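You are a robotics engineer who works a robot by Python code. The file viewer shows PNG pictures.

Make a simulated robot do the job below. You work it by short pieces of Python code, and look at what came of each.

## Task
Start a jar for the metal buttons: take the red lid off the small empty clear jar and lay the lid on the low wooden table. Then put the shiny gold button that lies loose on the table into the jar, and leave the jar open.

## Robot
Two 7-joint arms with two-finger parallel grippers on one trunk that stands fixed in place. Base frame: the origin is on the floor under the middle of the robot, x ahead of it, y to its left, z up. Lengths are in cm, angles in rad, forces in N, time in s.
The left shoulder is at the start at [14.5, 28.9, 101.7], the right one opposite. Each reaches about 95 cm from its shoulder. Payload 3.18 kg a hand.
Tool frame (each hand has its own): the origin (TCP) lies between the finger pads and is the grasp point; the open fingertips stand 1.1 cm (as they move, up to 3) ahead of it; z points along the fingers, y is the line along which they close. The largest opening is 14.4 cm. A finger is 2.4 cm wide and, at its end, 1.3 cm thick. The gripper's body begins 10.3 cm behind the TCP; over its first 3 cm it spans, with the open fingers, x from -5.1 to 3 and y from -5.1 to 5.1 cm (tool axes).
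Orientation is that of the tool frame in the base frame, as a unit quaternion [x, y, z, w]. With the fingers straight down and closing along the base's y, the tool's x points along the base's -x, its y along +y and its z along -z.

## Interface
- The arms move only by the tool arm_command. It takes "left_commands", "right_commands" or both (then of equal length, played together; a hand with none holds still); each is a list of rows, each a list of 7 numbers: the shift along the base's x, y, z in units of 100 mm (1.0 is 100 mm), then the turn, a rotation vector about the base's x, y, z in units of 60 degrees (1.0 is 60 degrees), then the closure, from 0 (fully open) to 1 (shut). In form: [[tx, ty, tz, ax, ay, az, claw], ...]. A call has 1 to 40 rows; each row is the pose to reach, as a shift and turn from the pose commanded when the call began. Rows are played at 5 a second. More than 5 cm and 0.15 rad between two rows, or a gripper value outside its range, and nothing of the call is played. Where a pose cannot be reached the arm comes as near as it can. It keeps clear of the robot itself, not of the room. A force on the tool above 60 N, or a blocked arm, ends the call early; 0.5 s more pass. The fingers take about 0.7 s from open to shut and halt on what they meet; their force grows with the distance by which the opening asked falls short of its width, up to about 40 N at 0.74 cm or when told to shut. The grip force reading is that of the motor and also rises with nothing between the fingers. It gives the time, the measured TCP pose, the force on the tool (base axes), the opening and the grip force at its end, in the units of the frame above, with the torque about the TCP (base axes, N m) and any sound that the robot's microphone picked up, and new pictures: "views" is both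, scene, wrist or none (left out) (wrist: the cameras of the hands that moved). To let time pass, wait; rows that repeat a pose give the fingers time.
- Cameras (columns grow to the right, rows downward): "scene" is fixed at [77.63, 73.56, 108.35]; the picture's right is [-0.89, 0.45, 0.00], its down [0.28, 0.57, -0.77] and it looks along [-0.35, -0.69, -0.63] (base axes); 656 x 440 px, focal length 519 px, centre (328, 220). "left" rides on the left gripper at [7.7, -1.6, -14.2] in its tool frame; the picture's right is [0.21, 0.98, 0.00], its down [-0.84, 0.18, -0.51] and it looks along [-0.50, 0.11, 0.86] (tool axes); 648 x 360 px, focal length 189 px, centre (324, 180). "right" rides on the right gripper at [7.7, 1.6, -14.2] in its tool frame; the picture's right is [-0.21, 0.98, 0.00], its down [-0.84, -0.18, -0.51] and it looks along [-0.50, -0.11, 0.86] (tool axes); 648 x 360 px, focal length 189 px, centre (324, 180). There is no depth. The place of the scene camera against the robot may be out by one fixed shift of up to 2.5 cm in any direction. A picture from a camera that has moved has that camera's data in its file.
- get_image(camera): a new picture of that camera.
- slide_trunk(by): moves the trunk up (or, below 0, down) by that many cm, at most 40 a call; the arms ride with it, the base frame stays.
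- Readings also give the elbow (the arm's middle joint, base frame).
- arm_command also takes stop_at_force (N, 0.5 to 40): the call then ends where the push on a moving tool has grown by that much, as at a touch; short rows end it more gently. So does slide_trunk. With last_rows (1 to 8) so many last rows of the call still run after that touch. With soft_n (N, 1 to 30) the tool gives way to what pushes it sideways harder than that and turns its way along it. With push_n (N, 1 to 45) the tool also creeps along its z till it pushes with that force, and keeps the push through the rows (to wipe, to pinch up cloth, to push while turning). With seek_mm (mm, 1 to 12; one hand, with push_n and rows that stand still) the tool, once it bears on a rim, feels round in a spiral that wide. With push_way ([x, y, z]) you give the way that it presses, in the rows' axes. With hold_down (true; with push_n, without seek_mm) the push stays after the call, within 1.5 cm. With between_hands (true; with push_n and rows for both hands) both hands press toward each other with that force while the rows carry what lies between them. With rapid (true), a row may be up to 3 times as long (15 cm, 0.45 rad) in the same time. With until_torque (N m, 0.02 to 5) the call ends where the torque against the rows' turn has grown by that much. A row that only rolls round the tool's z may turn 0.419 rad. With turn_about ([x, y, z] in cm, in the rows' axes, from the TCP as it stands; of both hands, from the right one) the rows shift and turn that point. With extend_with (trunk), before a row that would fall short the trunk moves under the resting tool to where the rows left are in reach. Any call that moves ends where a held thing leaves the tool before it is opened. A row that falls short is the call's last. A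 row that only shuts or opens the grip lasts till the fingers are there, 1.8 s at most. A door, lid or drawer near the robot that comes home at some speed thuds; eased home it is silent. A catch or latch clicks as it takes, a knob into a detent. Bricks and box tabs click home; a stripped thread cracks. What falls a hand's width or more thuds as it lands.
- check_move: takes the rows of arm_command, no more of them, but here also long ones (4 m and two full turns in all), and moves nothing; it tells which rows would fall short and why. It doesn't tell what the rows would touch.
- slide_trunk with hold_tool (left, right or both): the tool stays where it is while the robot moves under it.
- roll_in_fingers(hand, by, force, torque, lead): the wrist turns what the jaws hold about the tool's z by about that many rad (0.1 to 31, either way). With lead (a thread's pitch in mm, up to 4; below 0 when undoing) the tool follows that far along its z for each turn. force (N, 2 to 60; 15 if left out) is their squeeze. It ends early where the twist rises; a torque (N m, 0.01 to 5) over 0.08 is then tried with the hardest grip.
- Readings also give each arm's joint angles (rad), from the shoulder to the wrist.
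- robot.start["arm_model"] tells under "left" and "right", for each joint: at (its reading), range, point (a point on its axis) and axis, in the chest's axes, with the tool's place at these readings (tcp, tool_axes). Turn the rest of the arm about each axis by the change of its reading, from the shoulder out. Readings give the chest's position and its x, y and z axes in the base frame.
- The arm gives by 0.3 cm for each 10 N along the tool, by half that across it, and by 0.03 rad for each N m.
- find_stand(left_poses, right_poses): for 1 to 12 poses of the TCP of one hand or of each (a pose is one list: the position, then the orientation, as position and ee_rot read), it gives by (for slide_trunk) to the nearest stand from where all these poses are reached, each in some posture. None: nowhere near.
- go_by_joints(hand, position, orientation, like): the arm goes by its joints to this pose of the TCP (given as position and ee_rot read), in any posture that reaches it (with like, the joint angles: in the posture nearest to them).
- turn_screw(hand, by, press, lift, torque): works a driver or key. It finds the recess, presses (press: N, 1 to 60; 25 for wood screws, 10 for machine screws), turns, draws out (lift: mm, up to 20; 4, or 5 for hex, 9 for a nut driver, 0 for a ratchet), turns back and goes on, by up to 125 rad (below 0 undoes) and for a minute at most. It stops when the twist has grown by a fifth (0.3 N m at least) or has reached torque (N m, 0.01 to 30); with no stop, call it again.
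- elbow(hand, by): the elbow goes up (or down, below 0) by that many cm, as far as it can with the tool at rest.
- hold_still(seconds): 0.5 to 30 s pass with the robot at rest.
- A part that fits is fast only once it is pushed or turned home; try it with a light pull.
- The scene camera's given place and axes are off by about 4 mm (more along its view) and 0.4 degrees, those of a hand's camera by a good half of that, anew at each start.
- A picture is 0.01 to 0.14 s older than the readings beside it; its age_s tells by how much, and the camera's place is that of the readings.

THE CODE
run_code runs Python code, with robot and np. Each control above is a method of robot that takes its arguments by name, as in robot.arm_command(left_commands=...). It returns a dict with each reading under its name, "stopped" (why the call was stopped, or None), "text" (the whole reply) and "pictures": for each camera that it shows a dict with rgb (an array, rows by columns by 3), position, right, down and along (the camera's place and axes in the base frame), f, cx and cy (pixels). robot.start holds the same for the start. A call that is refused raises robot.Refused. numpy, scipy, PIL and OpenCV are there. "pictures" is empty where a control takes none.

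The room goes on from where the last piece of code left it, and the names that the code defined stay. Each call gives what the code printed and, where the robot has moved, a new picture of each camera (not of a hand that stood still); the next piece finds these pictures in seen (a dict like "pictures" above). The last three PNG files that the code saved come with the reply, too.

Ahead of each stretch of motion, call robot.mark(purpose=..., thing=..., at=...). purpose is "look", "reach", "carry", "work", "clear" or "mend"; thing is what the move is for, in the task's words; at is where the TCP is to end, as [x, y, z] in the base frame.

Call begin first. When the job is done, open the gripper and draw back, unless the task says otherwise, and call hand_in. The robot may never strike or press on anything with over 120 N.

Request:
begin()

```text
The code runs in /workdir/runs/start0.
t: 0.0
left_position: [47.61, 37.22, 85.28]
left_ee_rot: [-0.001, 1.0, 0.0, 0.001]
left_wrist_force: [0.1, -0.9, -0.3]
left_wrist_torque: [-0.02, 0.0, -0.01]
left_gripper_width: 14.42
left_finger_force: 0.1
left_joint angles: [0.18, 2.155, 0.349, 2.278, 2.417, -1.438, 1.234]
left_elbow: [23.61, 58.56, 121.08]
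right_position: [56.92, -5.82, 76.7]
right_ee_rot: [0.0, 1.0, 0.0, 0.0]
right_wrist_force: [-0.3, 0.0, 1.0]
right_wrist_torque: [0.0, -0.03, 0.01]
right_gripper_width: 14.36
right_finger_force: 0.1
right_joint angles: [2.068, 0.363, -1.585, 1.813, -2.166, 1.892, -2.297]
right_elbow: [49.91, -38.78, 102.04]
trunk travel left (down, up): [-10.6, 26.4]
chest position: [12.75, -0.04, 102.64]
chest axes: [[0.8855, 0.0004, -0.4647], [-0.0004, 1.0, 0.0], [0.4647, 0.0002, 0.8855]]
at 0 s; pictures: scene, right, left
```

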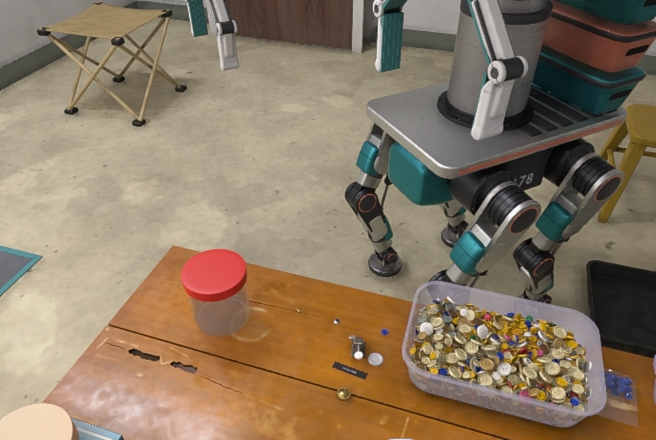

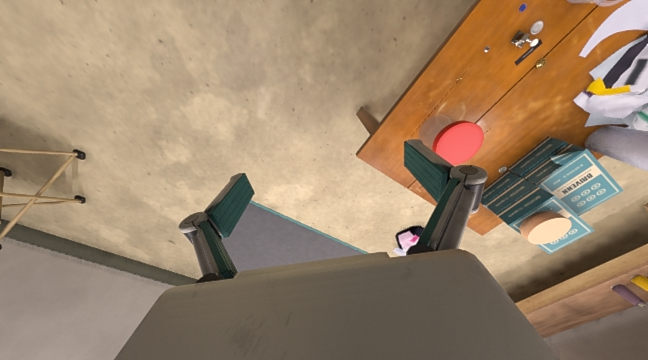

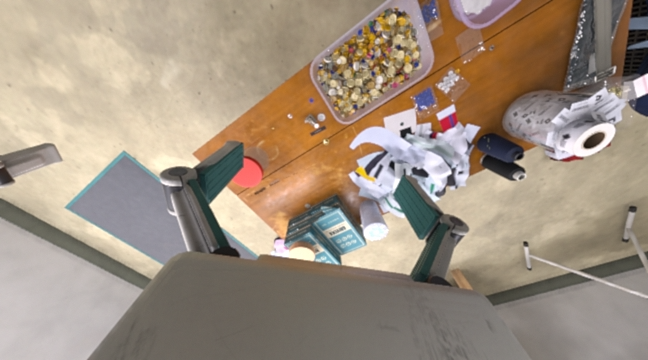

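```python
import numpy as np, cv2
from PIL import Image
S=robot.start
print(S.keys())
print(S['arm_model'])
P=S['pictures']
for k,p in P.items():
    print(k,{a:(b if a!='rgb' else b.shape) for a,b in p.items()})
def crop(p,box,s,name):
    im=Image.fromarray(np.asarray(p['rgb']).astype(np.uint8)).crop(box)
    im=im.resize((int(im.width*s),int(im.height*s)),Image.BICUBIC); im.save(name)
crop(P['scene'],(150,230,450,440),4,'a.png')
crop(P['right'],(380,0,648,260),4,'b.png')
crop(P['left'],(180,60,480,280),4,'c.png')
```

```text
dict_keys(['stopped', 'text', 't', 'left_position', 'left_ee_rot', 'left_wrist_force', 'left_wrist_torque', 'left_gripper_width', 'left_finger_force', 'left_joint angles', 'left_elbow', 'right_position', 'right_ee_rot', 'right_wrist_force', 'right_wrist_torque', 'right_gripper_width', 'right_finger_force', 'right_joint angles', 'right_elbow', 'trunk travel left (down, up)', 'chest position', 'chest axes', 'pictures', 'arm_model'])
{'left': {'at': [0.18029, 2.15513, 0.34837, 2.278, 2.41728, -1.43833, 1.2343], 'range': [[-1.15192, 2.96706], [-0.40143, 2.56563], [-2.56563, 2.56563], [0.03491, 2.51327], [-2.86234, 2.86234], [-2.86234, 2.86234], [-3.00197, 3.00197]], 'point': [[2.0, 21.56, 0.0], [2.0, 28.86, 0.0], [0.92, 37.97, 5.93], [1.13, 58.63, 21.16], [10.5, 52.86, 23.24], [27.15, 37.21, 22.97], [29.71, 37.21, 18.1]], 'axis': [[0.0, -1.0, 0.0], [0.9838, 0.0, 0.1793], [0.0989, -0.834, -0.5428], [0.4764, 0.5186, -0.71], [-0.7284, 0.6851, 0.0116], [-0.9558, -0.2872, 0.0623], [-0.4655, -0.0002, 0.885]], 'slides': [False, False, False, False, False, False, False], 'tcp': [38.83, 37.21, 0.76], 'tool_axes': [[-0.885, -0.0014, -0.4655], [-0.0014, 1.0, -0.0005], [0.4655, 0.0002, -0.885]]}, 'right': {'at': [2.06891, 0.36355, -1.58528, 1.8134, -2.1663, 1.89281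, -2.29773], 'range': [[-1.15192, 2.96706], [-0.40143, 2.56563], [-2.56563, 2.56563], [0.03491, 2.51327], [-2.86234, 2.86234], [-2.86234, 2.86234], [-3.00197, 3.00197]], 'point': [[2.0, -21.56, 0.0], [2.0, -28.86, 0.0], [10.97, -32.74, 4.88], [32.89, -38.88, 16.74], [36.83, -28.59, 18.71], [39.41, -5.91, 19.74], [41.96, -5.9, 14.87]], 'axis': [[0.0, -1.0, 0.0], [0.4777, 0.0, -0.8785], [0.8211, -0.3556, 0.4465], [-0.4732, 0.0135, 0.8809], [0.1127, 0.9926, 0.0453], [-0.3401, 0.5765, -0.743], [0.4647, 0.0006, -0.8855]], 'slides': [False, False, False, False, False, False, False], 'tcp': [51.07, -5.89, -2.48], 'tool_axes': [[-0.8855, 0.0011, -0.4647], [0.0007, 1.0, 0.0011], [0.4647, 0.0006, -0.8855]]}}
scene {'position': array([ 77.63,  73.56, 108.35]), 'right': array([-0.8946,  0.4469,  0.    ]), 'down': array([ 0.283 ,  0.5666, -0.7738]), 'along': array([-0.3458, -0.6923, -0.6334]), 'f': 518.8, 'cx': 328.0, 'cy': 220.0, 'age_s': 0.041, 'rgb': (440, 656, 3)}
right {'position': array([49.25, -4.26, 91.  ]), 'right': array([ 2.092e-01,  9.778e-01, -1.000e-04]), 'down': array([ 0.8432, -0.1803,  0.5063]), 'along': array([ 0.4952, -0.106 , -0.8623]), 'f': 188.8, 'cx': 324.0, 'cy': 180.0, 'age_s': 0.035, 'rgb': (360, 648, 3)}
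left {'position': array([39.79, 35.54, 99.44]), 'right': array([-2.114e-01,  9.774e-01, -4.000e-04]), 'down': array([0.8409, 0.1822, 0.5097]), 'along': array([ 0.4983,  0.1074, -0.8603]), 'f': 188.8, 'cx': 324.0, 'cy': 180.0, 'age_s': 0.048, 'rgb': (360, 648, 3)}
at 0 s; pictures: a.png, b.png, c.png
```

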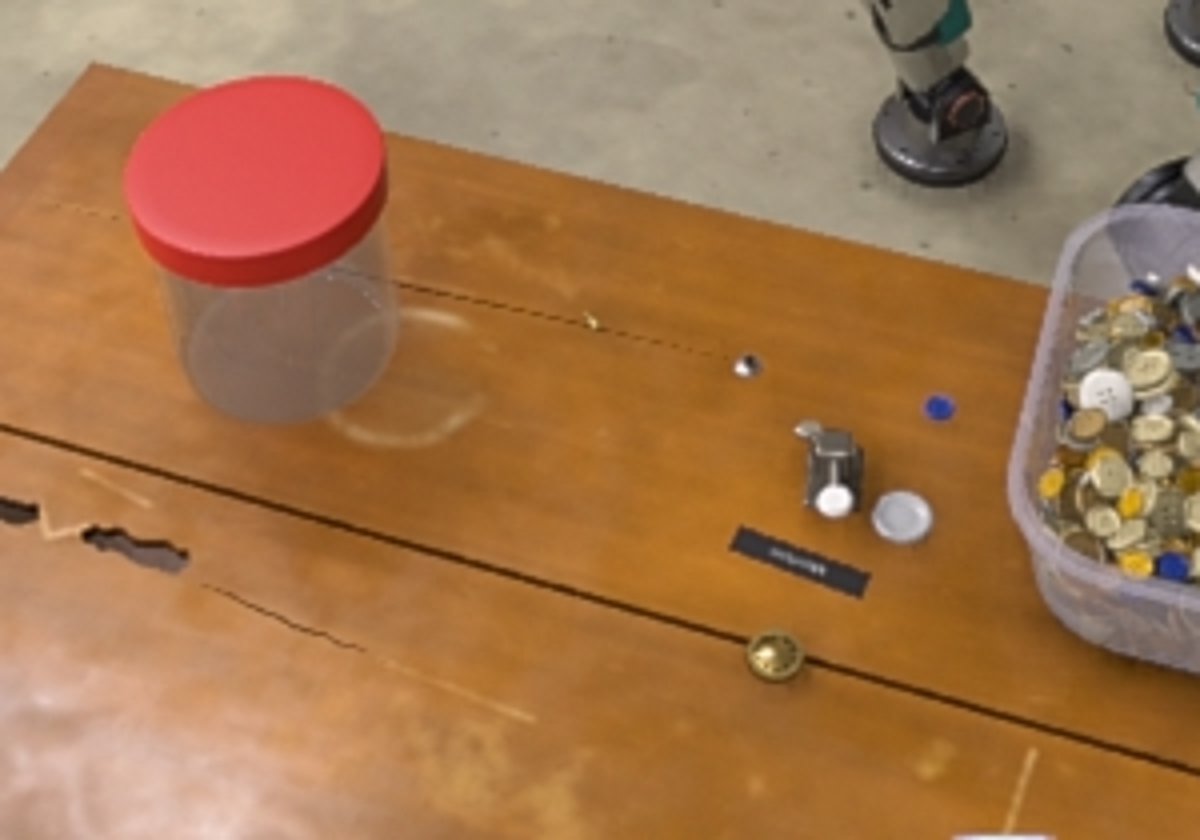

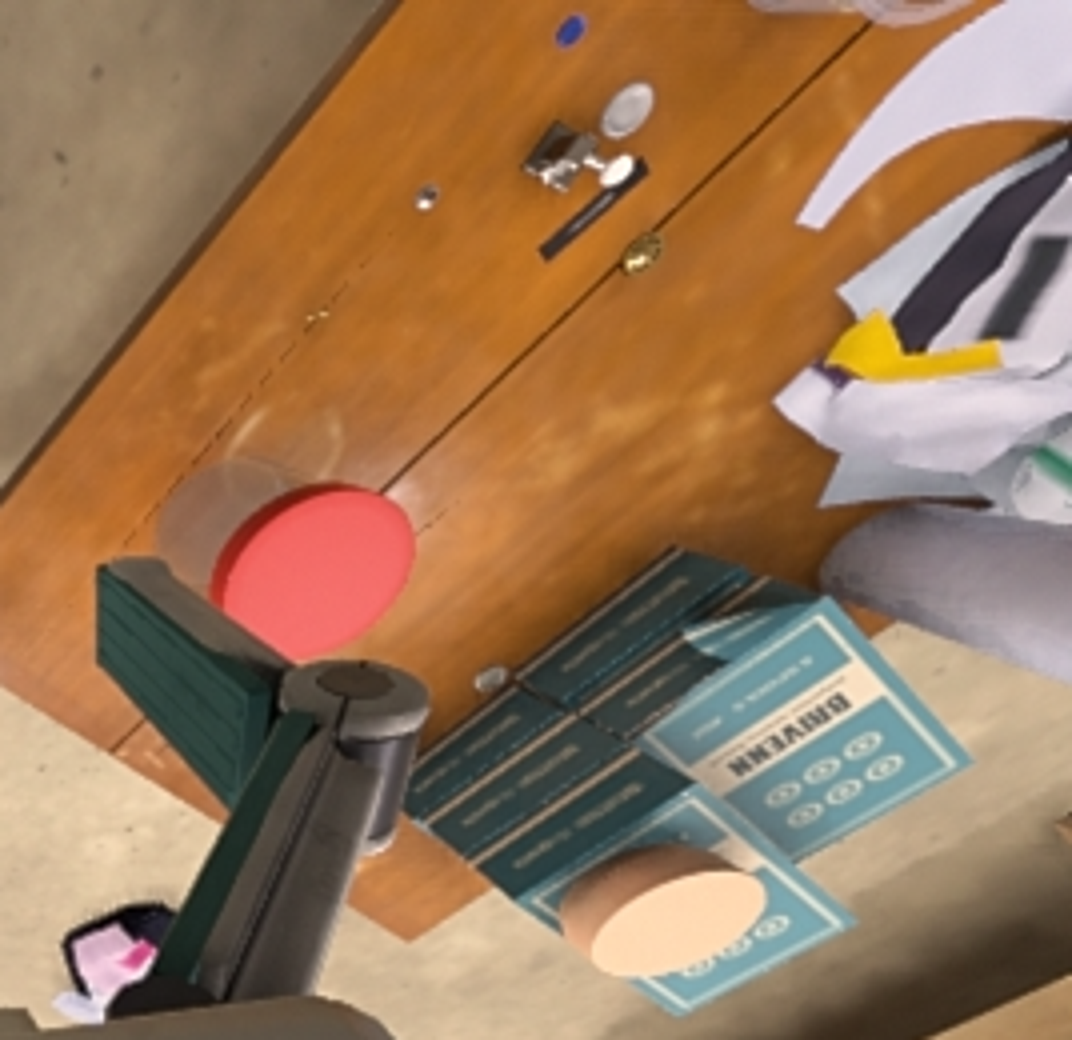

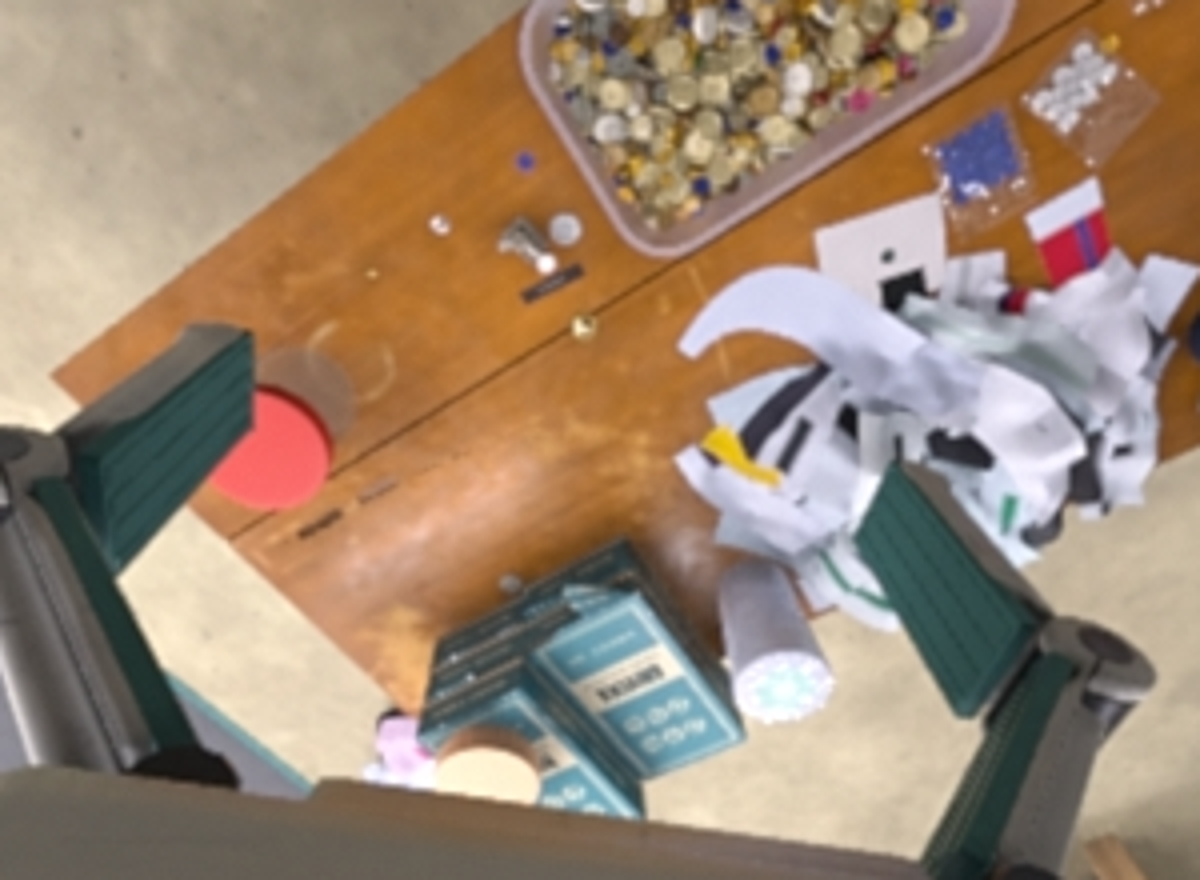

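```python
def ray(p,u,v):
    d=np.array(p['along'])+(u-p['cx'])/p['f']*np.array(p['right'])+(v-p['cy'])/p['f']*np.array(p['down'])
    return np.array(p['position'],float),d/np.linalg.norm(d)
def tri(obs):
    A=np.zeros((3,3));b=np.zeros(3);rs=[]
    for p,u,v in obs:
        o,d=ray(p,u,v);M=np.eye(3)-np.outer(d,d);A+=M;b+=M@o;rs.append((o,d,M))
    x=np.linalg.solve(A,b)
    return x.round(2),[round(float(np.linalg.norm(M@(x-o))),2) for o,d,M in rs]
def onz(p,u,v,z):
    o,d=ray(p,u,v);return o+d*(z-o[2])/d[2]
def proj(p,X):
    X=np.asarray(X,float)-np.array(p['position'])
    z=X@np.array(p['along'])
    return np.stack([p['cx']+p['f']*(X@np.array(p['right']))/z,p['cy']+p['f']*(X@np.array(p['down']))/z],-1)
sc=lambda x,y:(P['scene'],150+x/4,230+y/4)
rc=lambda x,y:(P['right'],380+x/4,y/4)
lc=lambda x,y:(P['left'],180+x/4,60+y/4)
pts={'gold':(sc(775,655),rc(642,253),lc(583,327)),
'blue':(sc(938,407),rc(571,31),lc(525,161)),
'silver':(sc(902,516),rc(628,110),lc(565,229)),
'stud':(sc(747,365),rc(427,197),lc(440,224)),
'tiny':(sc(591,321),rc(317,317),lc(372,273)),
'white':(sc(834,500),rc(617,171),lc(546,264)),
'lid':(sc(256,166),rc(318,575),lc(270,450)),
'corner':(sc(93,63),(P['right'],356.5,153),lc(51,376)),
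}
for k,o in pts.items():
    print(k,tri(o),'hands only',tri(o[1:]))
```

```text
gold (array([57.87, 39.55, 45.59]), [0.4, 0.4, 0.45]) hands only (array([57.9 , 39.98, 45.  ]), [0.29, 0.29])
blue (array([47.61, 33.21, 45.74]), [0.44, 0.31, 0.55]) hands only (array([47.57, 33.69, 44.88]), [0.2, 0.2])
silver (array([51.29, 36.75, 45.71]), [0.4, 0.33, 0.5]) hands only (array([51.29, 37.22, 44.96]), [0.24, 0.24])
stud (array([52.95, 28.19, 45.61]), [0.55, 0.31, 0.55]) hands only (array([52.91, 28.62, 44.81]), [0.17, 0.17])
tiny (array([57.4 , 23.69, 45.59]), [0.71, 0.37, 0.71]) hands only (array([57.45, 24.17, 44.49]), [0.19, 0.19])
white (array([53.62, 35.89, 46.99]), [0.43, 0.33, 0.51]) hands only (array([53.65, 36.37, 46.22]), [0.22, 0.22])
lid (array([68.01, 19.68, 54.92]), [1.13, 0.53, 0.87]) hands only (array([68.14, 20.22, 53.83]), [0.15, 0.15])
corner (array([ 7.069e+01, -3.000e-02,  4.510e+01]), [1.32, 1.17, 0.61]) hands only (array([70.41,  0.26, 44.38]), [0.63, 0.63])
at 0 s; pictures: none, as the robot has not moved
```

```python
from scipy.optimize import least_squares
from scipy.spatial.transform import Rotation as R
crop(P['scene'],(170,240,270,345),10,'a.png')
crop(P['right'],(410,105,495,175),12,'b.png')
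crop(P['scene'],(290,300,400,410),10,'c.png')
```

```text
at 0 s; pictures: a.png, b.png, c.png
```

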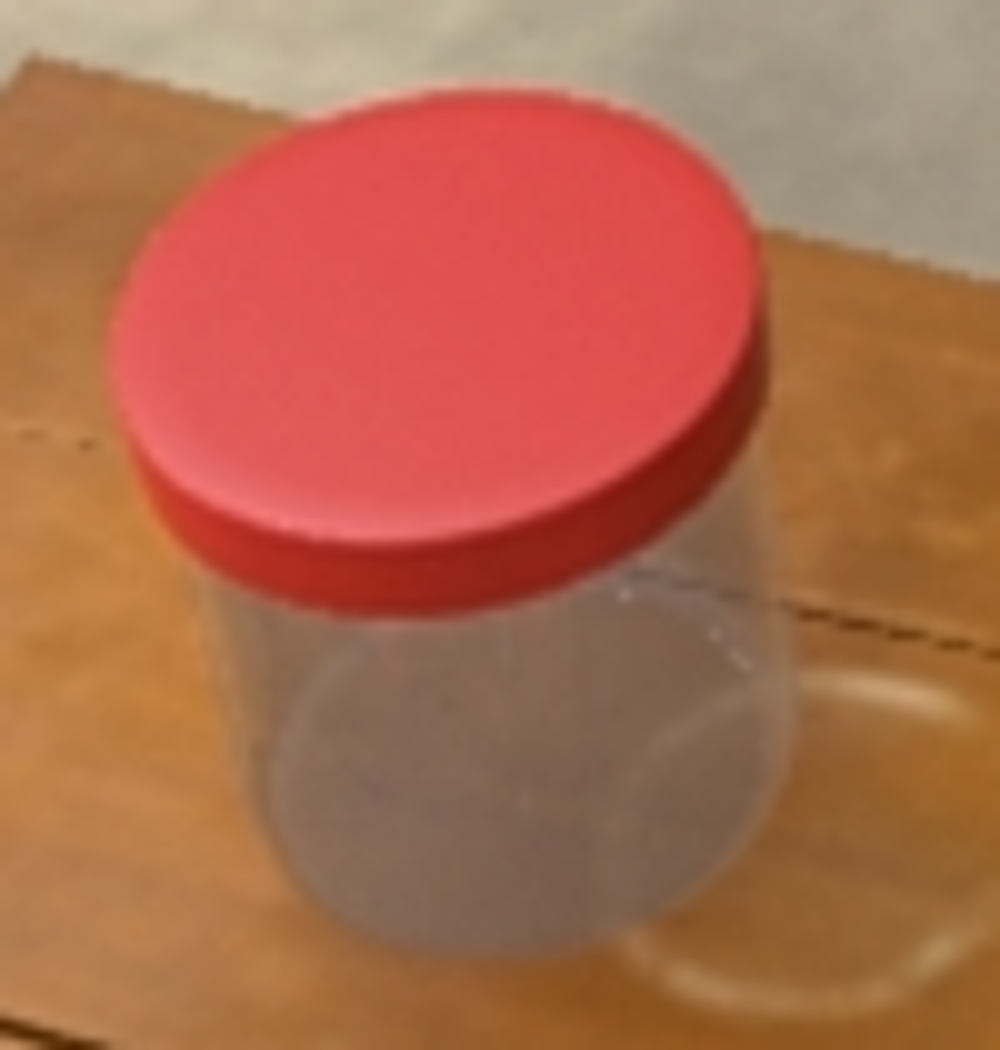

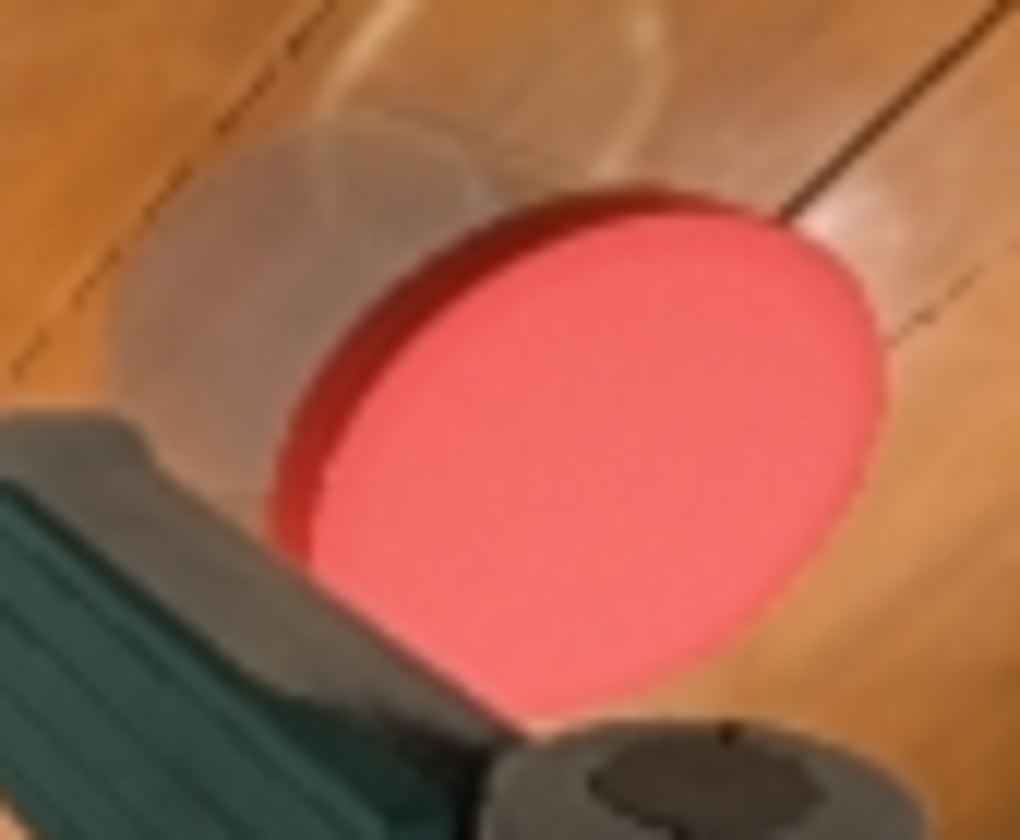

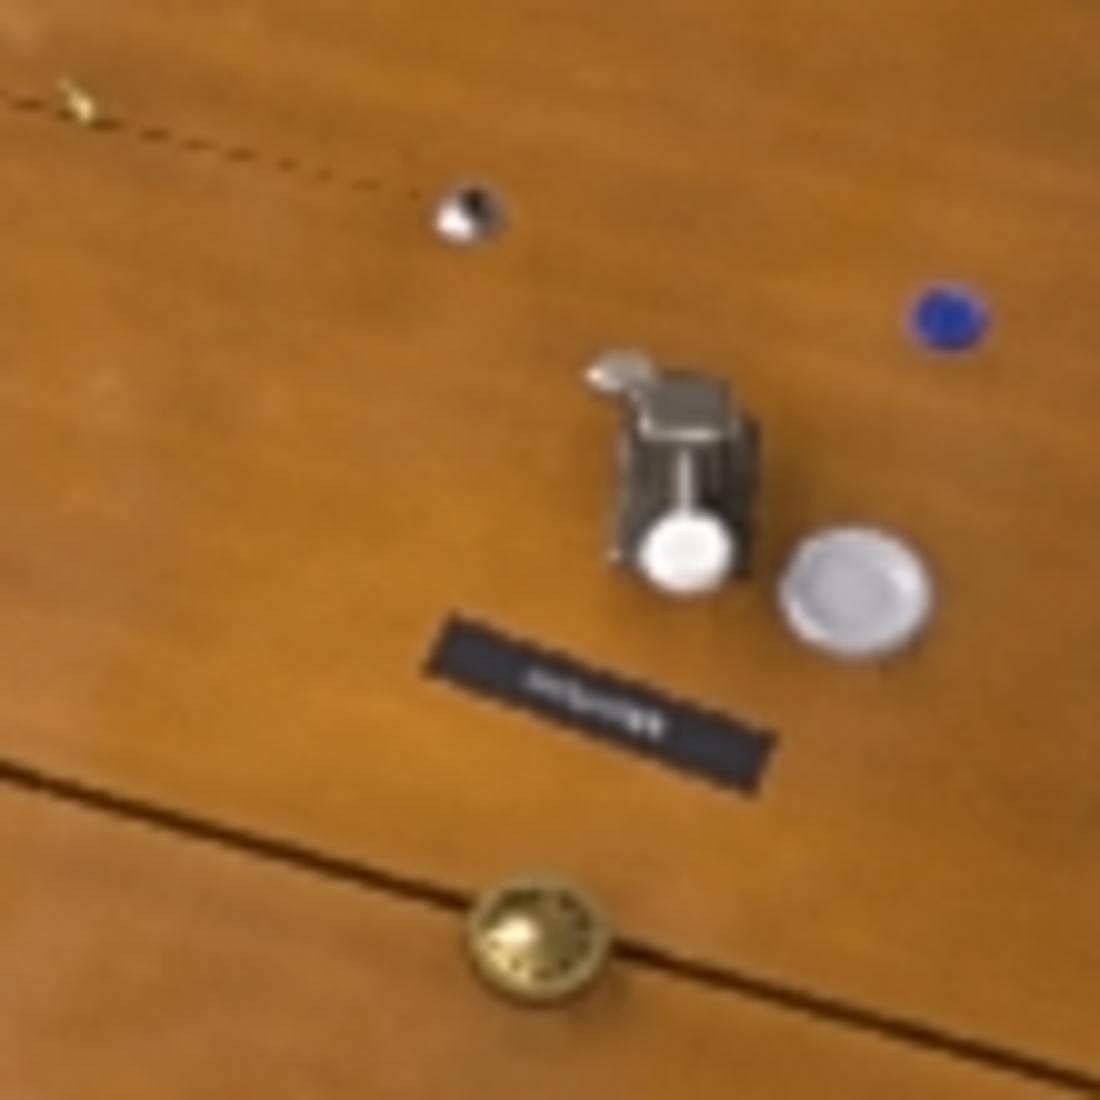

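```python
def adj(p,e):
    q=dict(p);r=R.from_rotvec(e[3:6])
    q['position']=np.array(p['position'])+e[:3]
    for k in('right','down','along'):q[k]=r.apply(np.array(p[k]))
    return q
names=['gold','blue','silver','stud','tiny','white']
obs={k:[(o[1],o[2]) for o in pts[k]] for k in names}
obs['lab1']=[(290+422/10,300+672/10),(380+541/4,251/4),(180+521/4,60+292/4)]
del obs['lab1']
top_s=[(170+x/10,240+y/10) for x,y in [(110,345),(150,235),(250,150),(370,100),(500,88),(620,108),(720,175),(762,270),(730,380),(630,470),(500,528),(370,543),(240,515),(140,435)]]
bot_s=[(170+x/10,240+y/10) for x,y in [(170,535),(280,603),(400,620),(530,602),(650,545),(740,455)]]
jb_s=[(170+x/10,240+y/10) for x,y in [(262,830),(320,905),(400,950),(500,965),(600,945),(700,885),(770,800),(798,700)]]
top_r=[(410+x/12,105+y/12) for x,y in [(312,545),(345,430),(420,325),(530,245),(670,210),(790,228),(865,295),(888,385),(860,490),(780,600),(670,680),(560,715)]]
bot_r=[(410+x/12,105+y/12) for x,y in [(270,510),(300,400),(390,280),(510,210),(640,185)]]
jb_r=[(410+x/12,105+y/12) for x,y in [(105,340),(140,245),(220,160),(350,110),(450,125)]]
def res(x):
    cs=[adj(P['scene'],x[0:6]),adj(P['right'],x[6:12]),adj(P['left'],x[12:18])]
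    r=list(x[0:3]/1.3)+list(x[3:6]/0.005)+list(x[6:9]/.2)+list(x[9:12]/.003)+list(x[12:15]/.2)+list(x[15:18]/.003)
    cx,cy,zt,zb,z0,rl,rj=x[18:25]
    for i,k in enumerate(names):
        X=x[25+3*i:28+3*i]
        for c,o in zip(cs,obs[k]): r+=list((proj(c,X)-o)/0.4)
        if k in('blue','silver','stud','tiny'): r.append((X[2]-z0-0.25)/0.15)
    for c,L,z,rr,s in[(cs[0],top_s,zt,rl,.1),(cs[0],bot_s,zb,rl,.1),(cs[0],jb_s,z0,rj,.15),(cs[1],top_r,zt,rl,.1),(cs[1],bot_r,zb,rl,.1),(cs[1],jb_r,z0,rj,.2)]:
        for u,v in L: r.append((np.hypot(*(onz(c,u,v,z)[:2]-[cx,cy]))-rr)/s)
    return np.array(r)
x0=np.r_[np.zeros(18),68,20,54,52.5,44.6,4.4,4,np.concatenate([tri(pts[k])[0] for k in names])]
sol=least_squares(res,x0,x_scale='jac');x=sol.x
sd=np.sqrt(np.diag(np.linalg.inv(sol.jac.T@sol.jac)))
np.set_printoptions(precision=3,suppress=True,linewidth=150)
print(sol.cost,x[:18].reshape(3,6),x[18:25],sd[18:25],x[25:].reshape(-1,3),sep='\n')
ES=x[0:6].copy()
cs=[adj(P['scene'],x[0:6]),adj(P['right'],x[6:12]),adj(P['left'],x[12:18])]
def ortho(p,z,xr,yr,s,name):
    xs=np.arange(xr[1],xr[0],-1/s);ys=np.arange(yr[1],yr[0],-1/s)
    X,Y=np.meshgrid(xs,ys,indexing='ij')
    uv=proj(p,np.stack([X,Y,np.full_like(X,z)],-1)).astype(np.float32)-0.5
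    im=cv2.remap(np.asarray(p['rgb']).astype(np.uint8),uv[...,0],uv[...,1],cv2.INTER_CUBIC)
    st=10 if xr[1]-xr[0]>40 else (5 if xr[1]-xr[0]>15 else 1)
    ov=im.copy()
    for gx in range(int(np.ceil(xr[0]/st)*st),int(xr[1])+1,st):
        r=int((xr[1]-gx)*s);cv2.line(ov,(0,r),(im.shape[1],r),(255,255,255),1);cv2.putText(ov,'x%d'%gx,(2,r-2),0,.5,(255,255,255),1)
    for gy in range(int(np.ceil(yr[0]/st)*st),int(yr[1])+1,st):
        c=int((yr[1]-gy)*s);cv2.line(ov,(c,0),(c,im.shape[0]),(255,255,255),1);cv2.putText(ov,'y%d'%gy,(c+2,12),0,.5,(255,255,255),1)
    Image.fromarray(cv2.addWeighted(im,.5,ov,.5,0)).save(name)
ortho(cs[0],x[22],(30,110),(-10,80),11,'a.png')
ortho(cs[1],x[22],(30,110),(-10,80),11,'b.png')
ortho(cs[2],x[22],(30,110),(-10,80),11,'c.png')
```

```text
11.420638676628474
[[-0.431  0.082 -1.733  0.003  0.001 -0.001]
 [ 0.132  0.022  0.019  0.001 -0.001 -0.002]
 [-0.121 -0.024  0.022 -0.001  0.001  0.001]]
[68.136 19.795 54.488 52.931 44.679  4.542  3.972]
[0.256 0.185 0.38  0.394 0.457 0.042 0.068]
[[57.888 40.042 44.891]
 [47.602 33.677 44.915]
 [51.297 37.231 44.939]
 [52.967 28.635 44.795]
 [57.421 24.044 44.787]
 [53.642 36.36  46.225]]
at 0 s; pictures: a.png, b.png, c.png
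```

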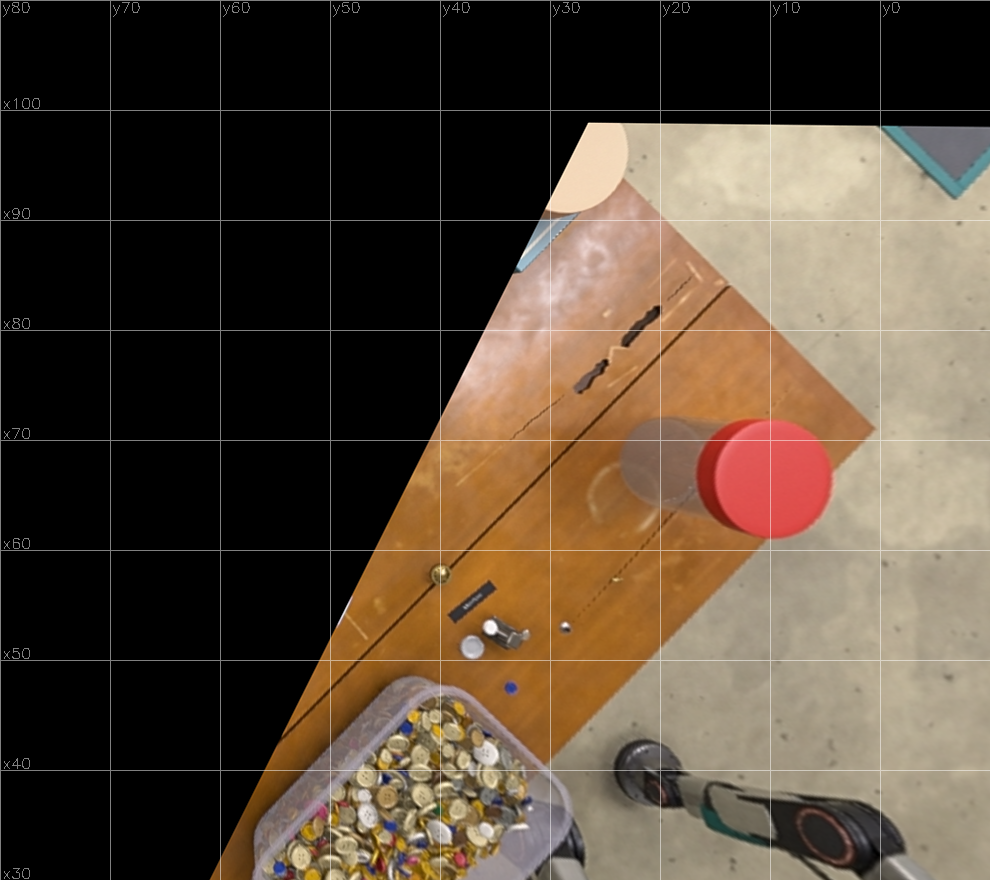

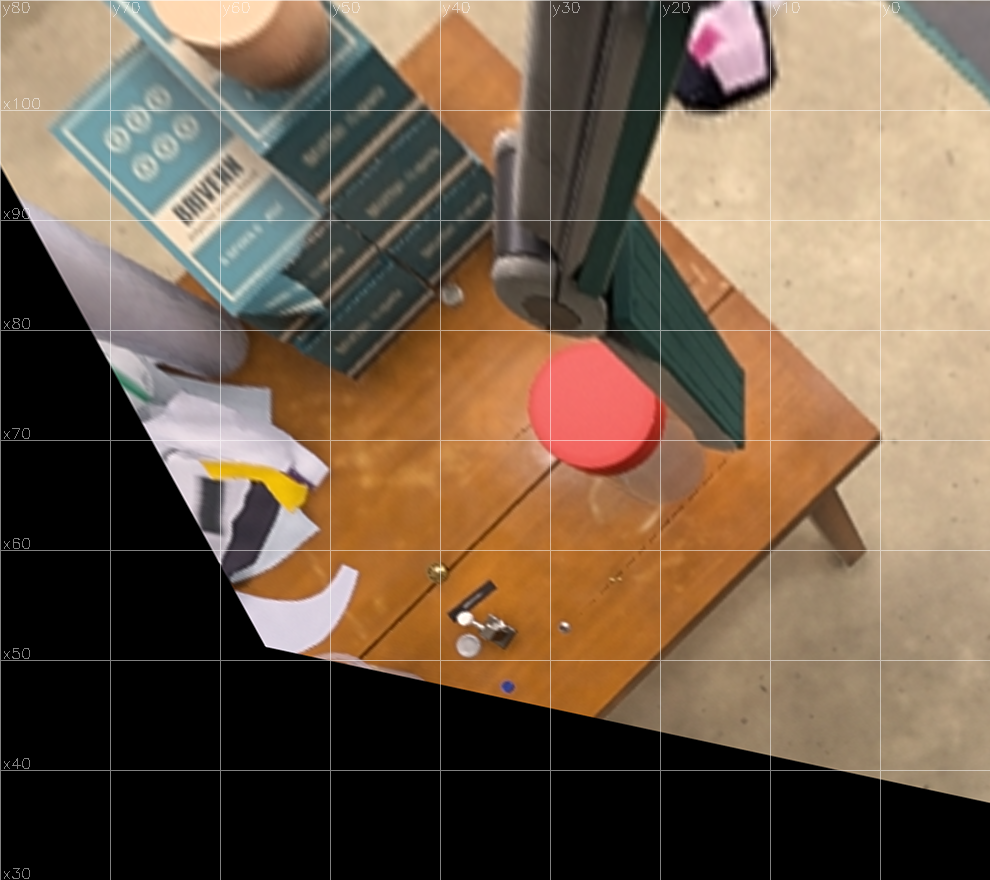

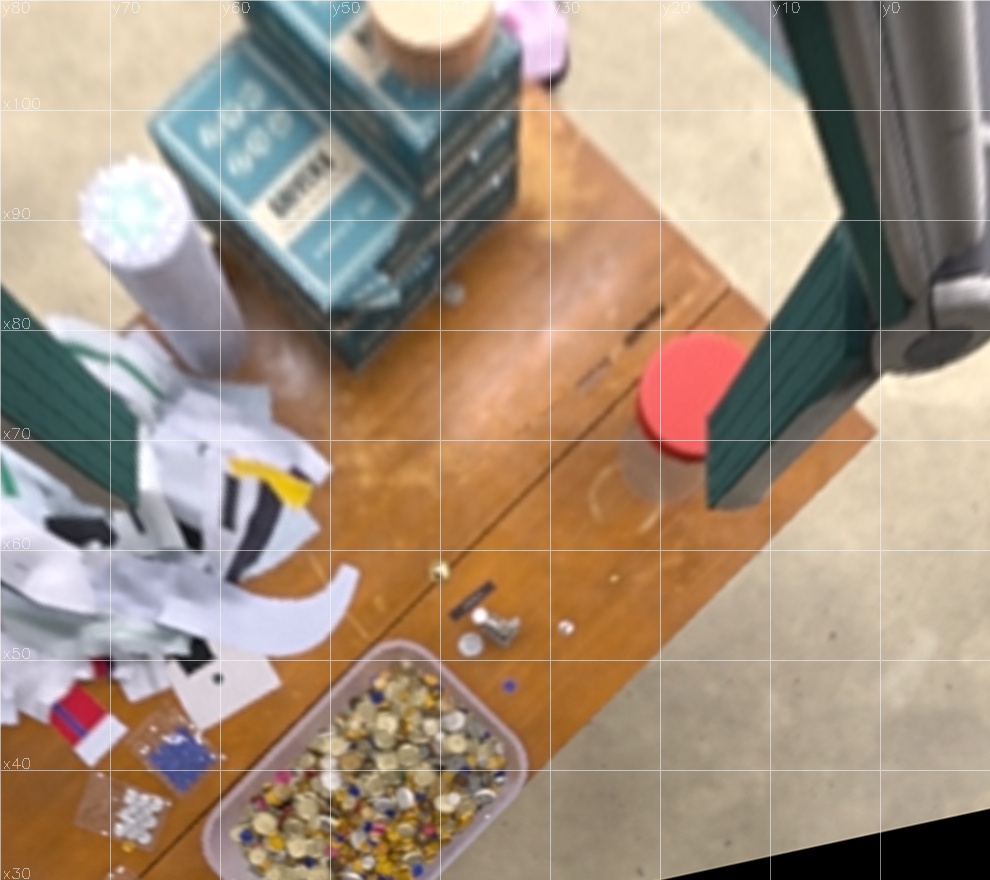

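```python
from scipy.spatial.transform import Slerp
from scipy.interpolate import PchipInterpolator
DOWN=R.from_quat([0,1,0,0])
def ori(yaw,tilt=90):
    # tilt: fingers' angle below the horizontal; yaw: heading
    return R.from_euler('z',yaw,degrees=True)*R.from_euler('y',-(90-tilt),degrees=True)*DOWN
print(ori(45,22).as_matrix())
last=S
cmd={h:[np.array(S[h+'_position'],float),R.from_quat(S[h+'_ee_rot']),0.0] for h in('left','right')}
def claw(w): return float(np.clip(1-w/14.4,0,1))
def path(h,wps,n=None,vmax=3.2,wmax=0.11,ease=True):
    # wps: list of (pos, rot, closure); smooth curve through them
    ps=np.array([cmd[h][0]]+[np.array(w[0],float) for w in wps]);rs=[cmd[h][1]]+[w[1] for w in wps];gs=[cmd[h][2]]+[w[2] for w in wps]
    d=[max(np.linalg.norm(ps[i+1]-ps[i])/vmax,(rs[i+1]*rs[i].inv()).magnitude()/wmax,1e-3) for i in range(len(wps))]
    s=np.r_[0,np.cumsum(d)]
    if n is None: n=max(2,int(np.ceil(s[-1]*1.3))+1)
    t=np.arange(1,n+1)/n
    if ease:
        a=0.22;v=1/(1-a)
        t=np.where(t<a,v*t*t/(2*a),np.where(t>1-a,1-v*(1-t)**2/(2*a),v*(t-a/2)))
    u=np.clip(t*s[-1],0,s[-1])
    pp=PchipInterpolator(s,ps)(u);rr=Slerp(s,R.concatenate(rs))(u);gg=np.interp(u,s,gs)
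    return [[*map(float,(pp[i]-ps[0])/10),*map(float,(rr[i]*rs[0].inv()).as_rotvec()/(np.pi/3)),float(gg[i])] for i in range(n)]
def show(r):
    print('stopped:',r['stopped']);print(r['text'])
def go(left=None,right=None,**kw):
    global last
    a={}
    if left is not None:a['left_commands']=left
    if right is not None:a['right_commands']=right
    r=robot.arm_command(**a,**kw);last=r
    for h,rows in(('left',left),('right',right)):
        if rows is None: continue
        if r['stopped']:
            cmd[h]=[np.array(r[h+'_position'],float),R.from_quat(r[h+'_ee_rot']),rows[-1][6]]
        else:
            e=np.array(rows[-1]);cmd[h]=[cmd[h][0]+e[:3]*10,R.from_rotvec(e[3:6]*np.pi/3)*cmd[h][1],e[6]]
    show(r);return r
J=np.array([68.14,19.8])
for yaw,tilt in[(45,22),(55,22),(45,28)]:
    o=ori(yaw,tilt);a=o.apply([0,0,1]);g=np.r_[J,48.8]
    rows=path('right',[(g-11*a+[0,0,1],o,0),(g,o,0)])
    print(yaw,tilt,len(rows),robot.check_move(right_commands=rows)['text'])
rows=path('left',[([*J,66],ori(35),0.1),([*J,54],ori(35),0.1),([*J,54],ori(90),0.1)])
print(robot.check_move(left_commands=rows)['text'])
rows=path('left',[([*J,66],ori(35),0.1),([69,36,45.5],ori(45),0.1),([57.9,40,45.5],ori(45),0.1)])
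print(robot.check_move(left_commands=rows)['text'])
crop(P['scene'],(170,0,560,150),3,'a.png')
```

```text
[[-0.265 -0.707  0.656]
 [-0.265  0.707  0.656]
 [-0.927 -0.    -0.375]]
45 22 23 right hand would fall short: row 11, 12, 13, 14, 15, 16, 17, 18, 19, 20, 21, 22, 23 (row 11: joint 5 at its end (1 is at the shoulder); short by 2.2 cm and 0.105 rad; another posture of the arm reaches the last pose; with extend_with the robot looks for a place from which the rows are in reach)
55 22 24 right hand would fall short: row 11, 12, 13, 14, 15, 16, 17, 18, 19, 20, 21, 22, 23, 24 (row 11: joint 5 at its end (1 is at the shoulder); short by 0.9 cm and 0.052 rad; another posture of the arm reaches the last pose; with extend_with the robot looks for a place from which the rows are in reach)
45 28 22 right hand would fall short: row 11, 12, 13, 14, 15, 16, 17, 18, 19, 20, 21, 22 (row 11: joint 5 at its end (1 is at the shoulder); short by 1.6 cm and 0.07 rad; another posture of the arm reaches the last pose; with extend_with the robot looks for a place from which the rows are in reach)
left hand would fall short: row 14, 15, 16, 17, 18, 19, 20, 21, 22, 23, 24, 25, 26, 27, 28, 29, 30, 31 (row 14: joint 1, 2 at its end (1 is at the shoulder); short by 2.4 cm and 0.052 rad; another posture of the arm reaches the last pose; with extend_with the robot looks for a place from which the rows are in reach)
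left hand would fall short: row 14, 15, 16, 17, 18, 19, 20, 21, 22, 23, 24 (row 14: joint 1, 2 at its end (1 is at the shoulder); short by 2.2 cm and 0.052 rad; another posture of the arm reaches the last pose; with extend_with the robot looks for a place from which the rows are in reach)
at 0 s; pictures: scene, a.png
```

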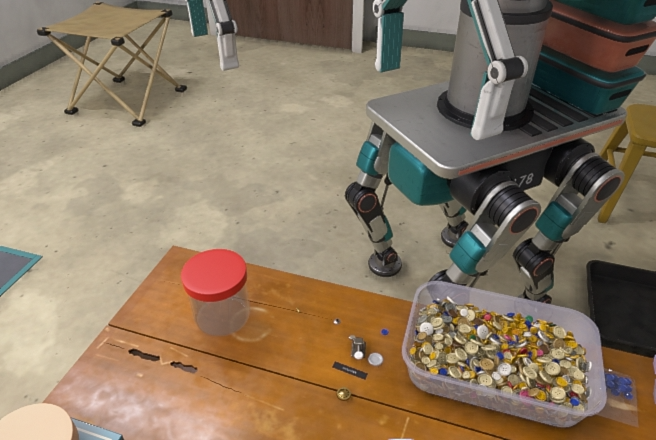

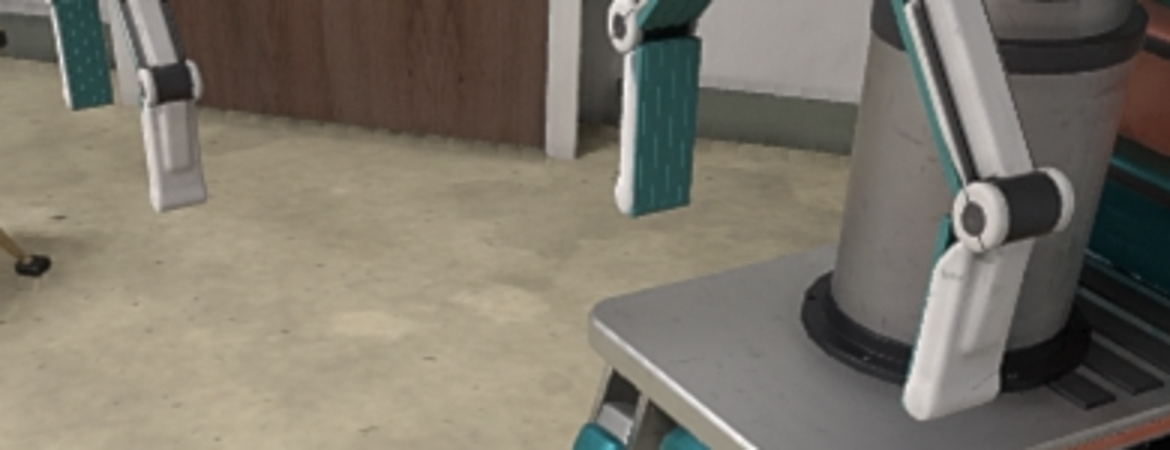

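```python
AM=S['arm_model']
def chest(r): return np.array(r['chest position'],float),np.array(r['chest axes'],float).T
def rotm(a,t):
    K=np.array([[0,-a[2],a[1]],[a[2],0,-a[0]],[-a[1],a[0],0]]);return np.eye(3)+np.sin(t)*K+(1-np.cos(t))*K@K
MM={h:dict(at=np.array(AM[h]['at']),pt=np.array(AM[h]['point']),ax=np.array([np.array(a)/np.linalg.norm(a) for a in AM[h]['axis']]),tcp=np.array(AM[h]['tcp']),T=np.array(AM[h]['tool_axes']).T,rg=np.array(AM[h]['range'])) for h in AM}
def fk(h,q,ch=None):
    m=MM[h];c,C=ch or chest(last);Rm=C.copy();t=c.copy();pts=[];axs=[]
    for i in range(7):
        pts.append(Rm@m['pt'][i]+t);axs.append(Rm@m['ax'][i])
        r=rotm(m['ax'][i],q[i]-m['at'][i]);t=t+Rm@(m['pt'][i]-r@m['pt'][i]);Rm=Rm@r
    return Rm@m['tcp']+t,Rm@m['T'],np.array(pts),np.array(axs)
def ik(h,p,o,q0,ch=None,it=60,null=0.0):
    q=np.array(q0,float);rg=MM[h]['rg'];O=o.as_matrix()
    for k in range(it):
        x,T,pt,ax=fk(h,q,ch);e=np.r_[(np.array(p)-x)/25,R.from_matrix(O@T.T).as_rotvec()]
        if np.linalg.norm(e)<1e-3:return q,True
        Jm=np.vstack([np.cross(ax,x-pt).T/25,ax.T])
        dq=Jm.T@np.linalg.solve(Jm@Jm.T+1e-3*np.eye(6),e);dq*=min(1,0.4/np.abs(dq).max())
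        q=np.clip(q+dq,rg[:,0]+.02,rg[:,1]-.02)
    return q,False
for h in MM: 
    f=fk(h,S[h+'_joint angles']);print(f[0],f[1],f[2],sep='\n')
rng=np.random.default_rng(0)
def sols(h,p,o,n=150,ch=None):
    out=[];rg=MM[h]['rg'];q0=np.array(last[h+'_joint angles'])
    for i in range(n):
        q,ok=ik(h,p,o,rng.uniform(rg[:,0],rg[:,1]),ch)
        if ok and all(np.abs(q-s).max()>0.3 for s in out):out.append(q)
    out.sort(key=lambda q:np.linalg.norm(q-q0))
    for q in out[:12]:print(q.round(2),'d %.2f'%np.linalg.norm(q-q0),'marg %.2f'%min((q-rg[:,0]).min(),(rg[:,1]-q).min()),'elb',fk(h,q,ch)[2][3].round(0))
    return out
print('left',S['left_joint angles']);_=sols('left',[*J,55],ori(45))
print('right',S['right_joint angles']);_=sols('right',[*J,48.8],ori(45,22))
print('right cam up');_=sols('right',[*J,48.8],ori(45,18)*R.from_euler('z',np.pi))
```

```text
[47.486 37.17  85.275]
[[-1.    -0.001  0.001]
 [-0.001  1.    -0.   ]
 [-0.001 -0.    -1.   ]]
[[ 14.512  21.521 101.711]
 [ 14.509  28.821 101.711]
 [ 16.306  37.932 107.462]
 [ 23.564  58.596 120.847]
 [ 32.829  52.827 118.339]
 [ 47.451  37.178 110.369]
 [ 47.458  37.176 104.867]]
[56.807 -5.869 76.683]
[[-1.     0.001 -0.001]
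 [ 0.001  1.     0.001]
 [ 0.001  0.001 -1.   ]]
[[ 14.53  -21.599 101.711]
 [ 14.533 -28.899 101.711]
 [ 24.747 -32.769 101.854]
 [ 49.675 -38.884 102.148]
 [ 54.073 -28.591 102.061]
 [ 56.824  -5.91  101.778]
 [ 56.815  -5.895  96.28 ]]
left [0.18, 2.155, 0.349, 2.278, 2.417, -1.438, 1.234]
[ 1.21  0.31 -0.76  1.35  1.44 -2.16  2.16] d 2.99 marg 0.70 elb [40. 38. 77.]
[ 1.06  0.06 -0.35  1.35  1.16 -2.4   2.04] d 3.10 marg 0.46 elb [37. 30. 73.]
[ 1.71  0.49 -1.63  1.35  1.76 -1.54  2.14] d 3.34 marg 0.86 elb [46. 43. 90.]
[ 1.03 -0.32  0.17  1.35  0.49 -2.35  1.56] d 3.52 marg 0.08 elb [35. 18. 74.]
[ 1.9   0.45 -1.94  1.35  1.88 -1.31  2.09] d 3.60 marg 0.62 elb [48. 42. 95.]
[ 2.17  0.26 -2.47  1.35  2.21 -0.9   1.89] d 4.14 marg 0.10 elb [ 50.  36. 103.]
[ 1.04 -0.38  0.26  1.35  1.83  2.3   2.93] d 5.02 marg 0.02 elb [35. 16. 74.]
[ 1.07  0.09 -0.39  1.35  2.54  2.38 -2.88] d 6.16 marg 0.12 elb [37. 31. 73.]
[ 2.2   0.22 -2.55  1.35 -1.3   0.84 -1.75] d 6.70 marg 0.02 elb [ 50.  35. 104.]
[ 2.07  0.36 -2.25  1.35 -1.67  1.07 -1.72] d 6.79 marg 0.31 elb [ 49.  39. 100.]
[ 1.88  0.46 -1.92  1.35 -2.01  1.32 -1.79] d 6.94 marg 0.64 elb [48. 42. 95.]
[ 1.56  0.48 -1.39  1.35 -2.5   1.71 -2.01] d 7.30 marg 0.36 elb [44. 43. 86.]
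right [2.068, 0.363, -1.585, 1.813, -2.166, 1.892, -2.297]
[ 0.82 -0.25 -0.72  0.91  0.38 -0.16 -0.28] d 4.28 marg 0.15 elb [ 28. -18.  70.]
[ 0.87 -0.2  -0.87  0.91 -0.07 -0.15  0.33] d 4.31 marg 0.21 elb [ 30. -19.  70.]
[ 0.77 -0.32 -0.55  0.91  0.72 -0.21 -0.77] d 4.37 marg 0.09 elb [ 27. -16.  70.]
[ 0.92 -0.16 -0.99  0.91 -0.4  -0.17  0.81] d 4.45 marg 0.24 elb [ 31. -21.  70.]
[ 1.05 -0.1  -1.28  0.91 -0.72 -0.28  1.5 ] d 4.83 marg 0.30 elb [ 35. -22.  72.]
[ 1.14 -0.08 -1.47  0.91  2.22  0.36 -1.56] d 4.90 marg 0.32 elb [ 37. -23.  73.]
[ 1.37 -0.11 -1.96  0.91  2.24  0.57 -1.16] d 4.91 marg 0.29 elb [ 42. -22.  78.]
[ 1.6  -0.3  -2.55  0.91  2.42  0.8  -0.77] d 5.20 marg 0.02 elb [ 44. -17.  84.]
[ 0.76 -0.33 -0.52  0.91 -2.5   0.22  2.2 ] d 5.22 marg 0.07 elb [ 26. -16.  70.]
[ 1.26 -0.08 -1.73  0.91 -0.7  -0.47  2.06] d 5.33 marg 0.32 elb [ 40. -23.  76.]
[ 0.89 -0.18 -0.92  0.91  2.84  0.15 -2.67] d 5.58 marg 0.02 elb [ 30. -20.  70.]
[ 0.82 -0.25 -0.72  0.91 -2.84  0.16  2.8 ] d 5.74 marg 0.02 elb [ 28. -18.  70.]
right cam up
[ 0.74 -0.37 -0.42  0.85 -1.86  0.22 -1.68] d 2.80 marg 0.04 elb [ 26. -15.  70.]
[ 0.86 -0.21 -0.83  0.85 -1.14 -0.01 -1.84] d 2.86 marg 0.19 elb [ 29. -19.  70.]
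[ 0.83 -0.23 -0.76  0.85 -1.85  0.03 -1.23] d 2.86 marg 0.17 elb [ 29. -18.  70.]
[ 1.   -0.12 -1.2   0.85 -1.28 -0.22 -1.21] d 2.98 marg 0.28 elb [ 33. -22.  71.]
[ 0.85 -0.22 -0.81  0.85 -0.63 -0.01 -2.38] d 3.05 marg 0.18 elb [ 29. -19.  70.]
[ 0.84 -0.22 -0.8   0.85 -2.36  0.01 -0.67] d 3.10 marg 0.18 elb [ 29. -19.  70.]
[ 0.85 -0.22 -0.8   0.85 -2.84  0.01 -0.18] d 3.44 marg 0.02 elb [ 29. -19.  70.]
[ 0.85 -0.22 -0.81  0.85 -0.03 -0.01 -2.98] d 3.46 marg 0.02 elb [ 29. -19.  70.]
[ 1.41 -0.16 -2.14  0.85 -0.67 -0.7  -0.56] d 3.73 marg 0.24 elb [ 42. -20.  79.]
[ 1.55 -0.29 -2.55  0.85 -0.39 -0.86 -0.27] d 4.17 marg 0.02 elb [ 43. -17.  83.]
[ 0.9  -0.17 -0.96  0.85  1.72  0.09  1.67] d 6.08 marg 0.23 elb [ 31. -20.  70.]
[ 0.84 -0.23 -0.77  0.85  1.22 -0.02  2.02] d 6.10 marg 0.17 elb [ 29. -18.  70.]
at 0 s; pictures: none, as the robot has not moved
```

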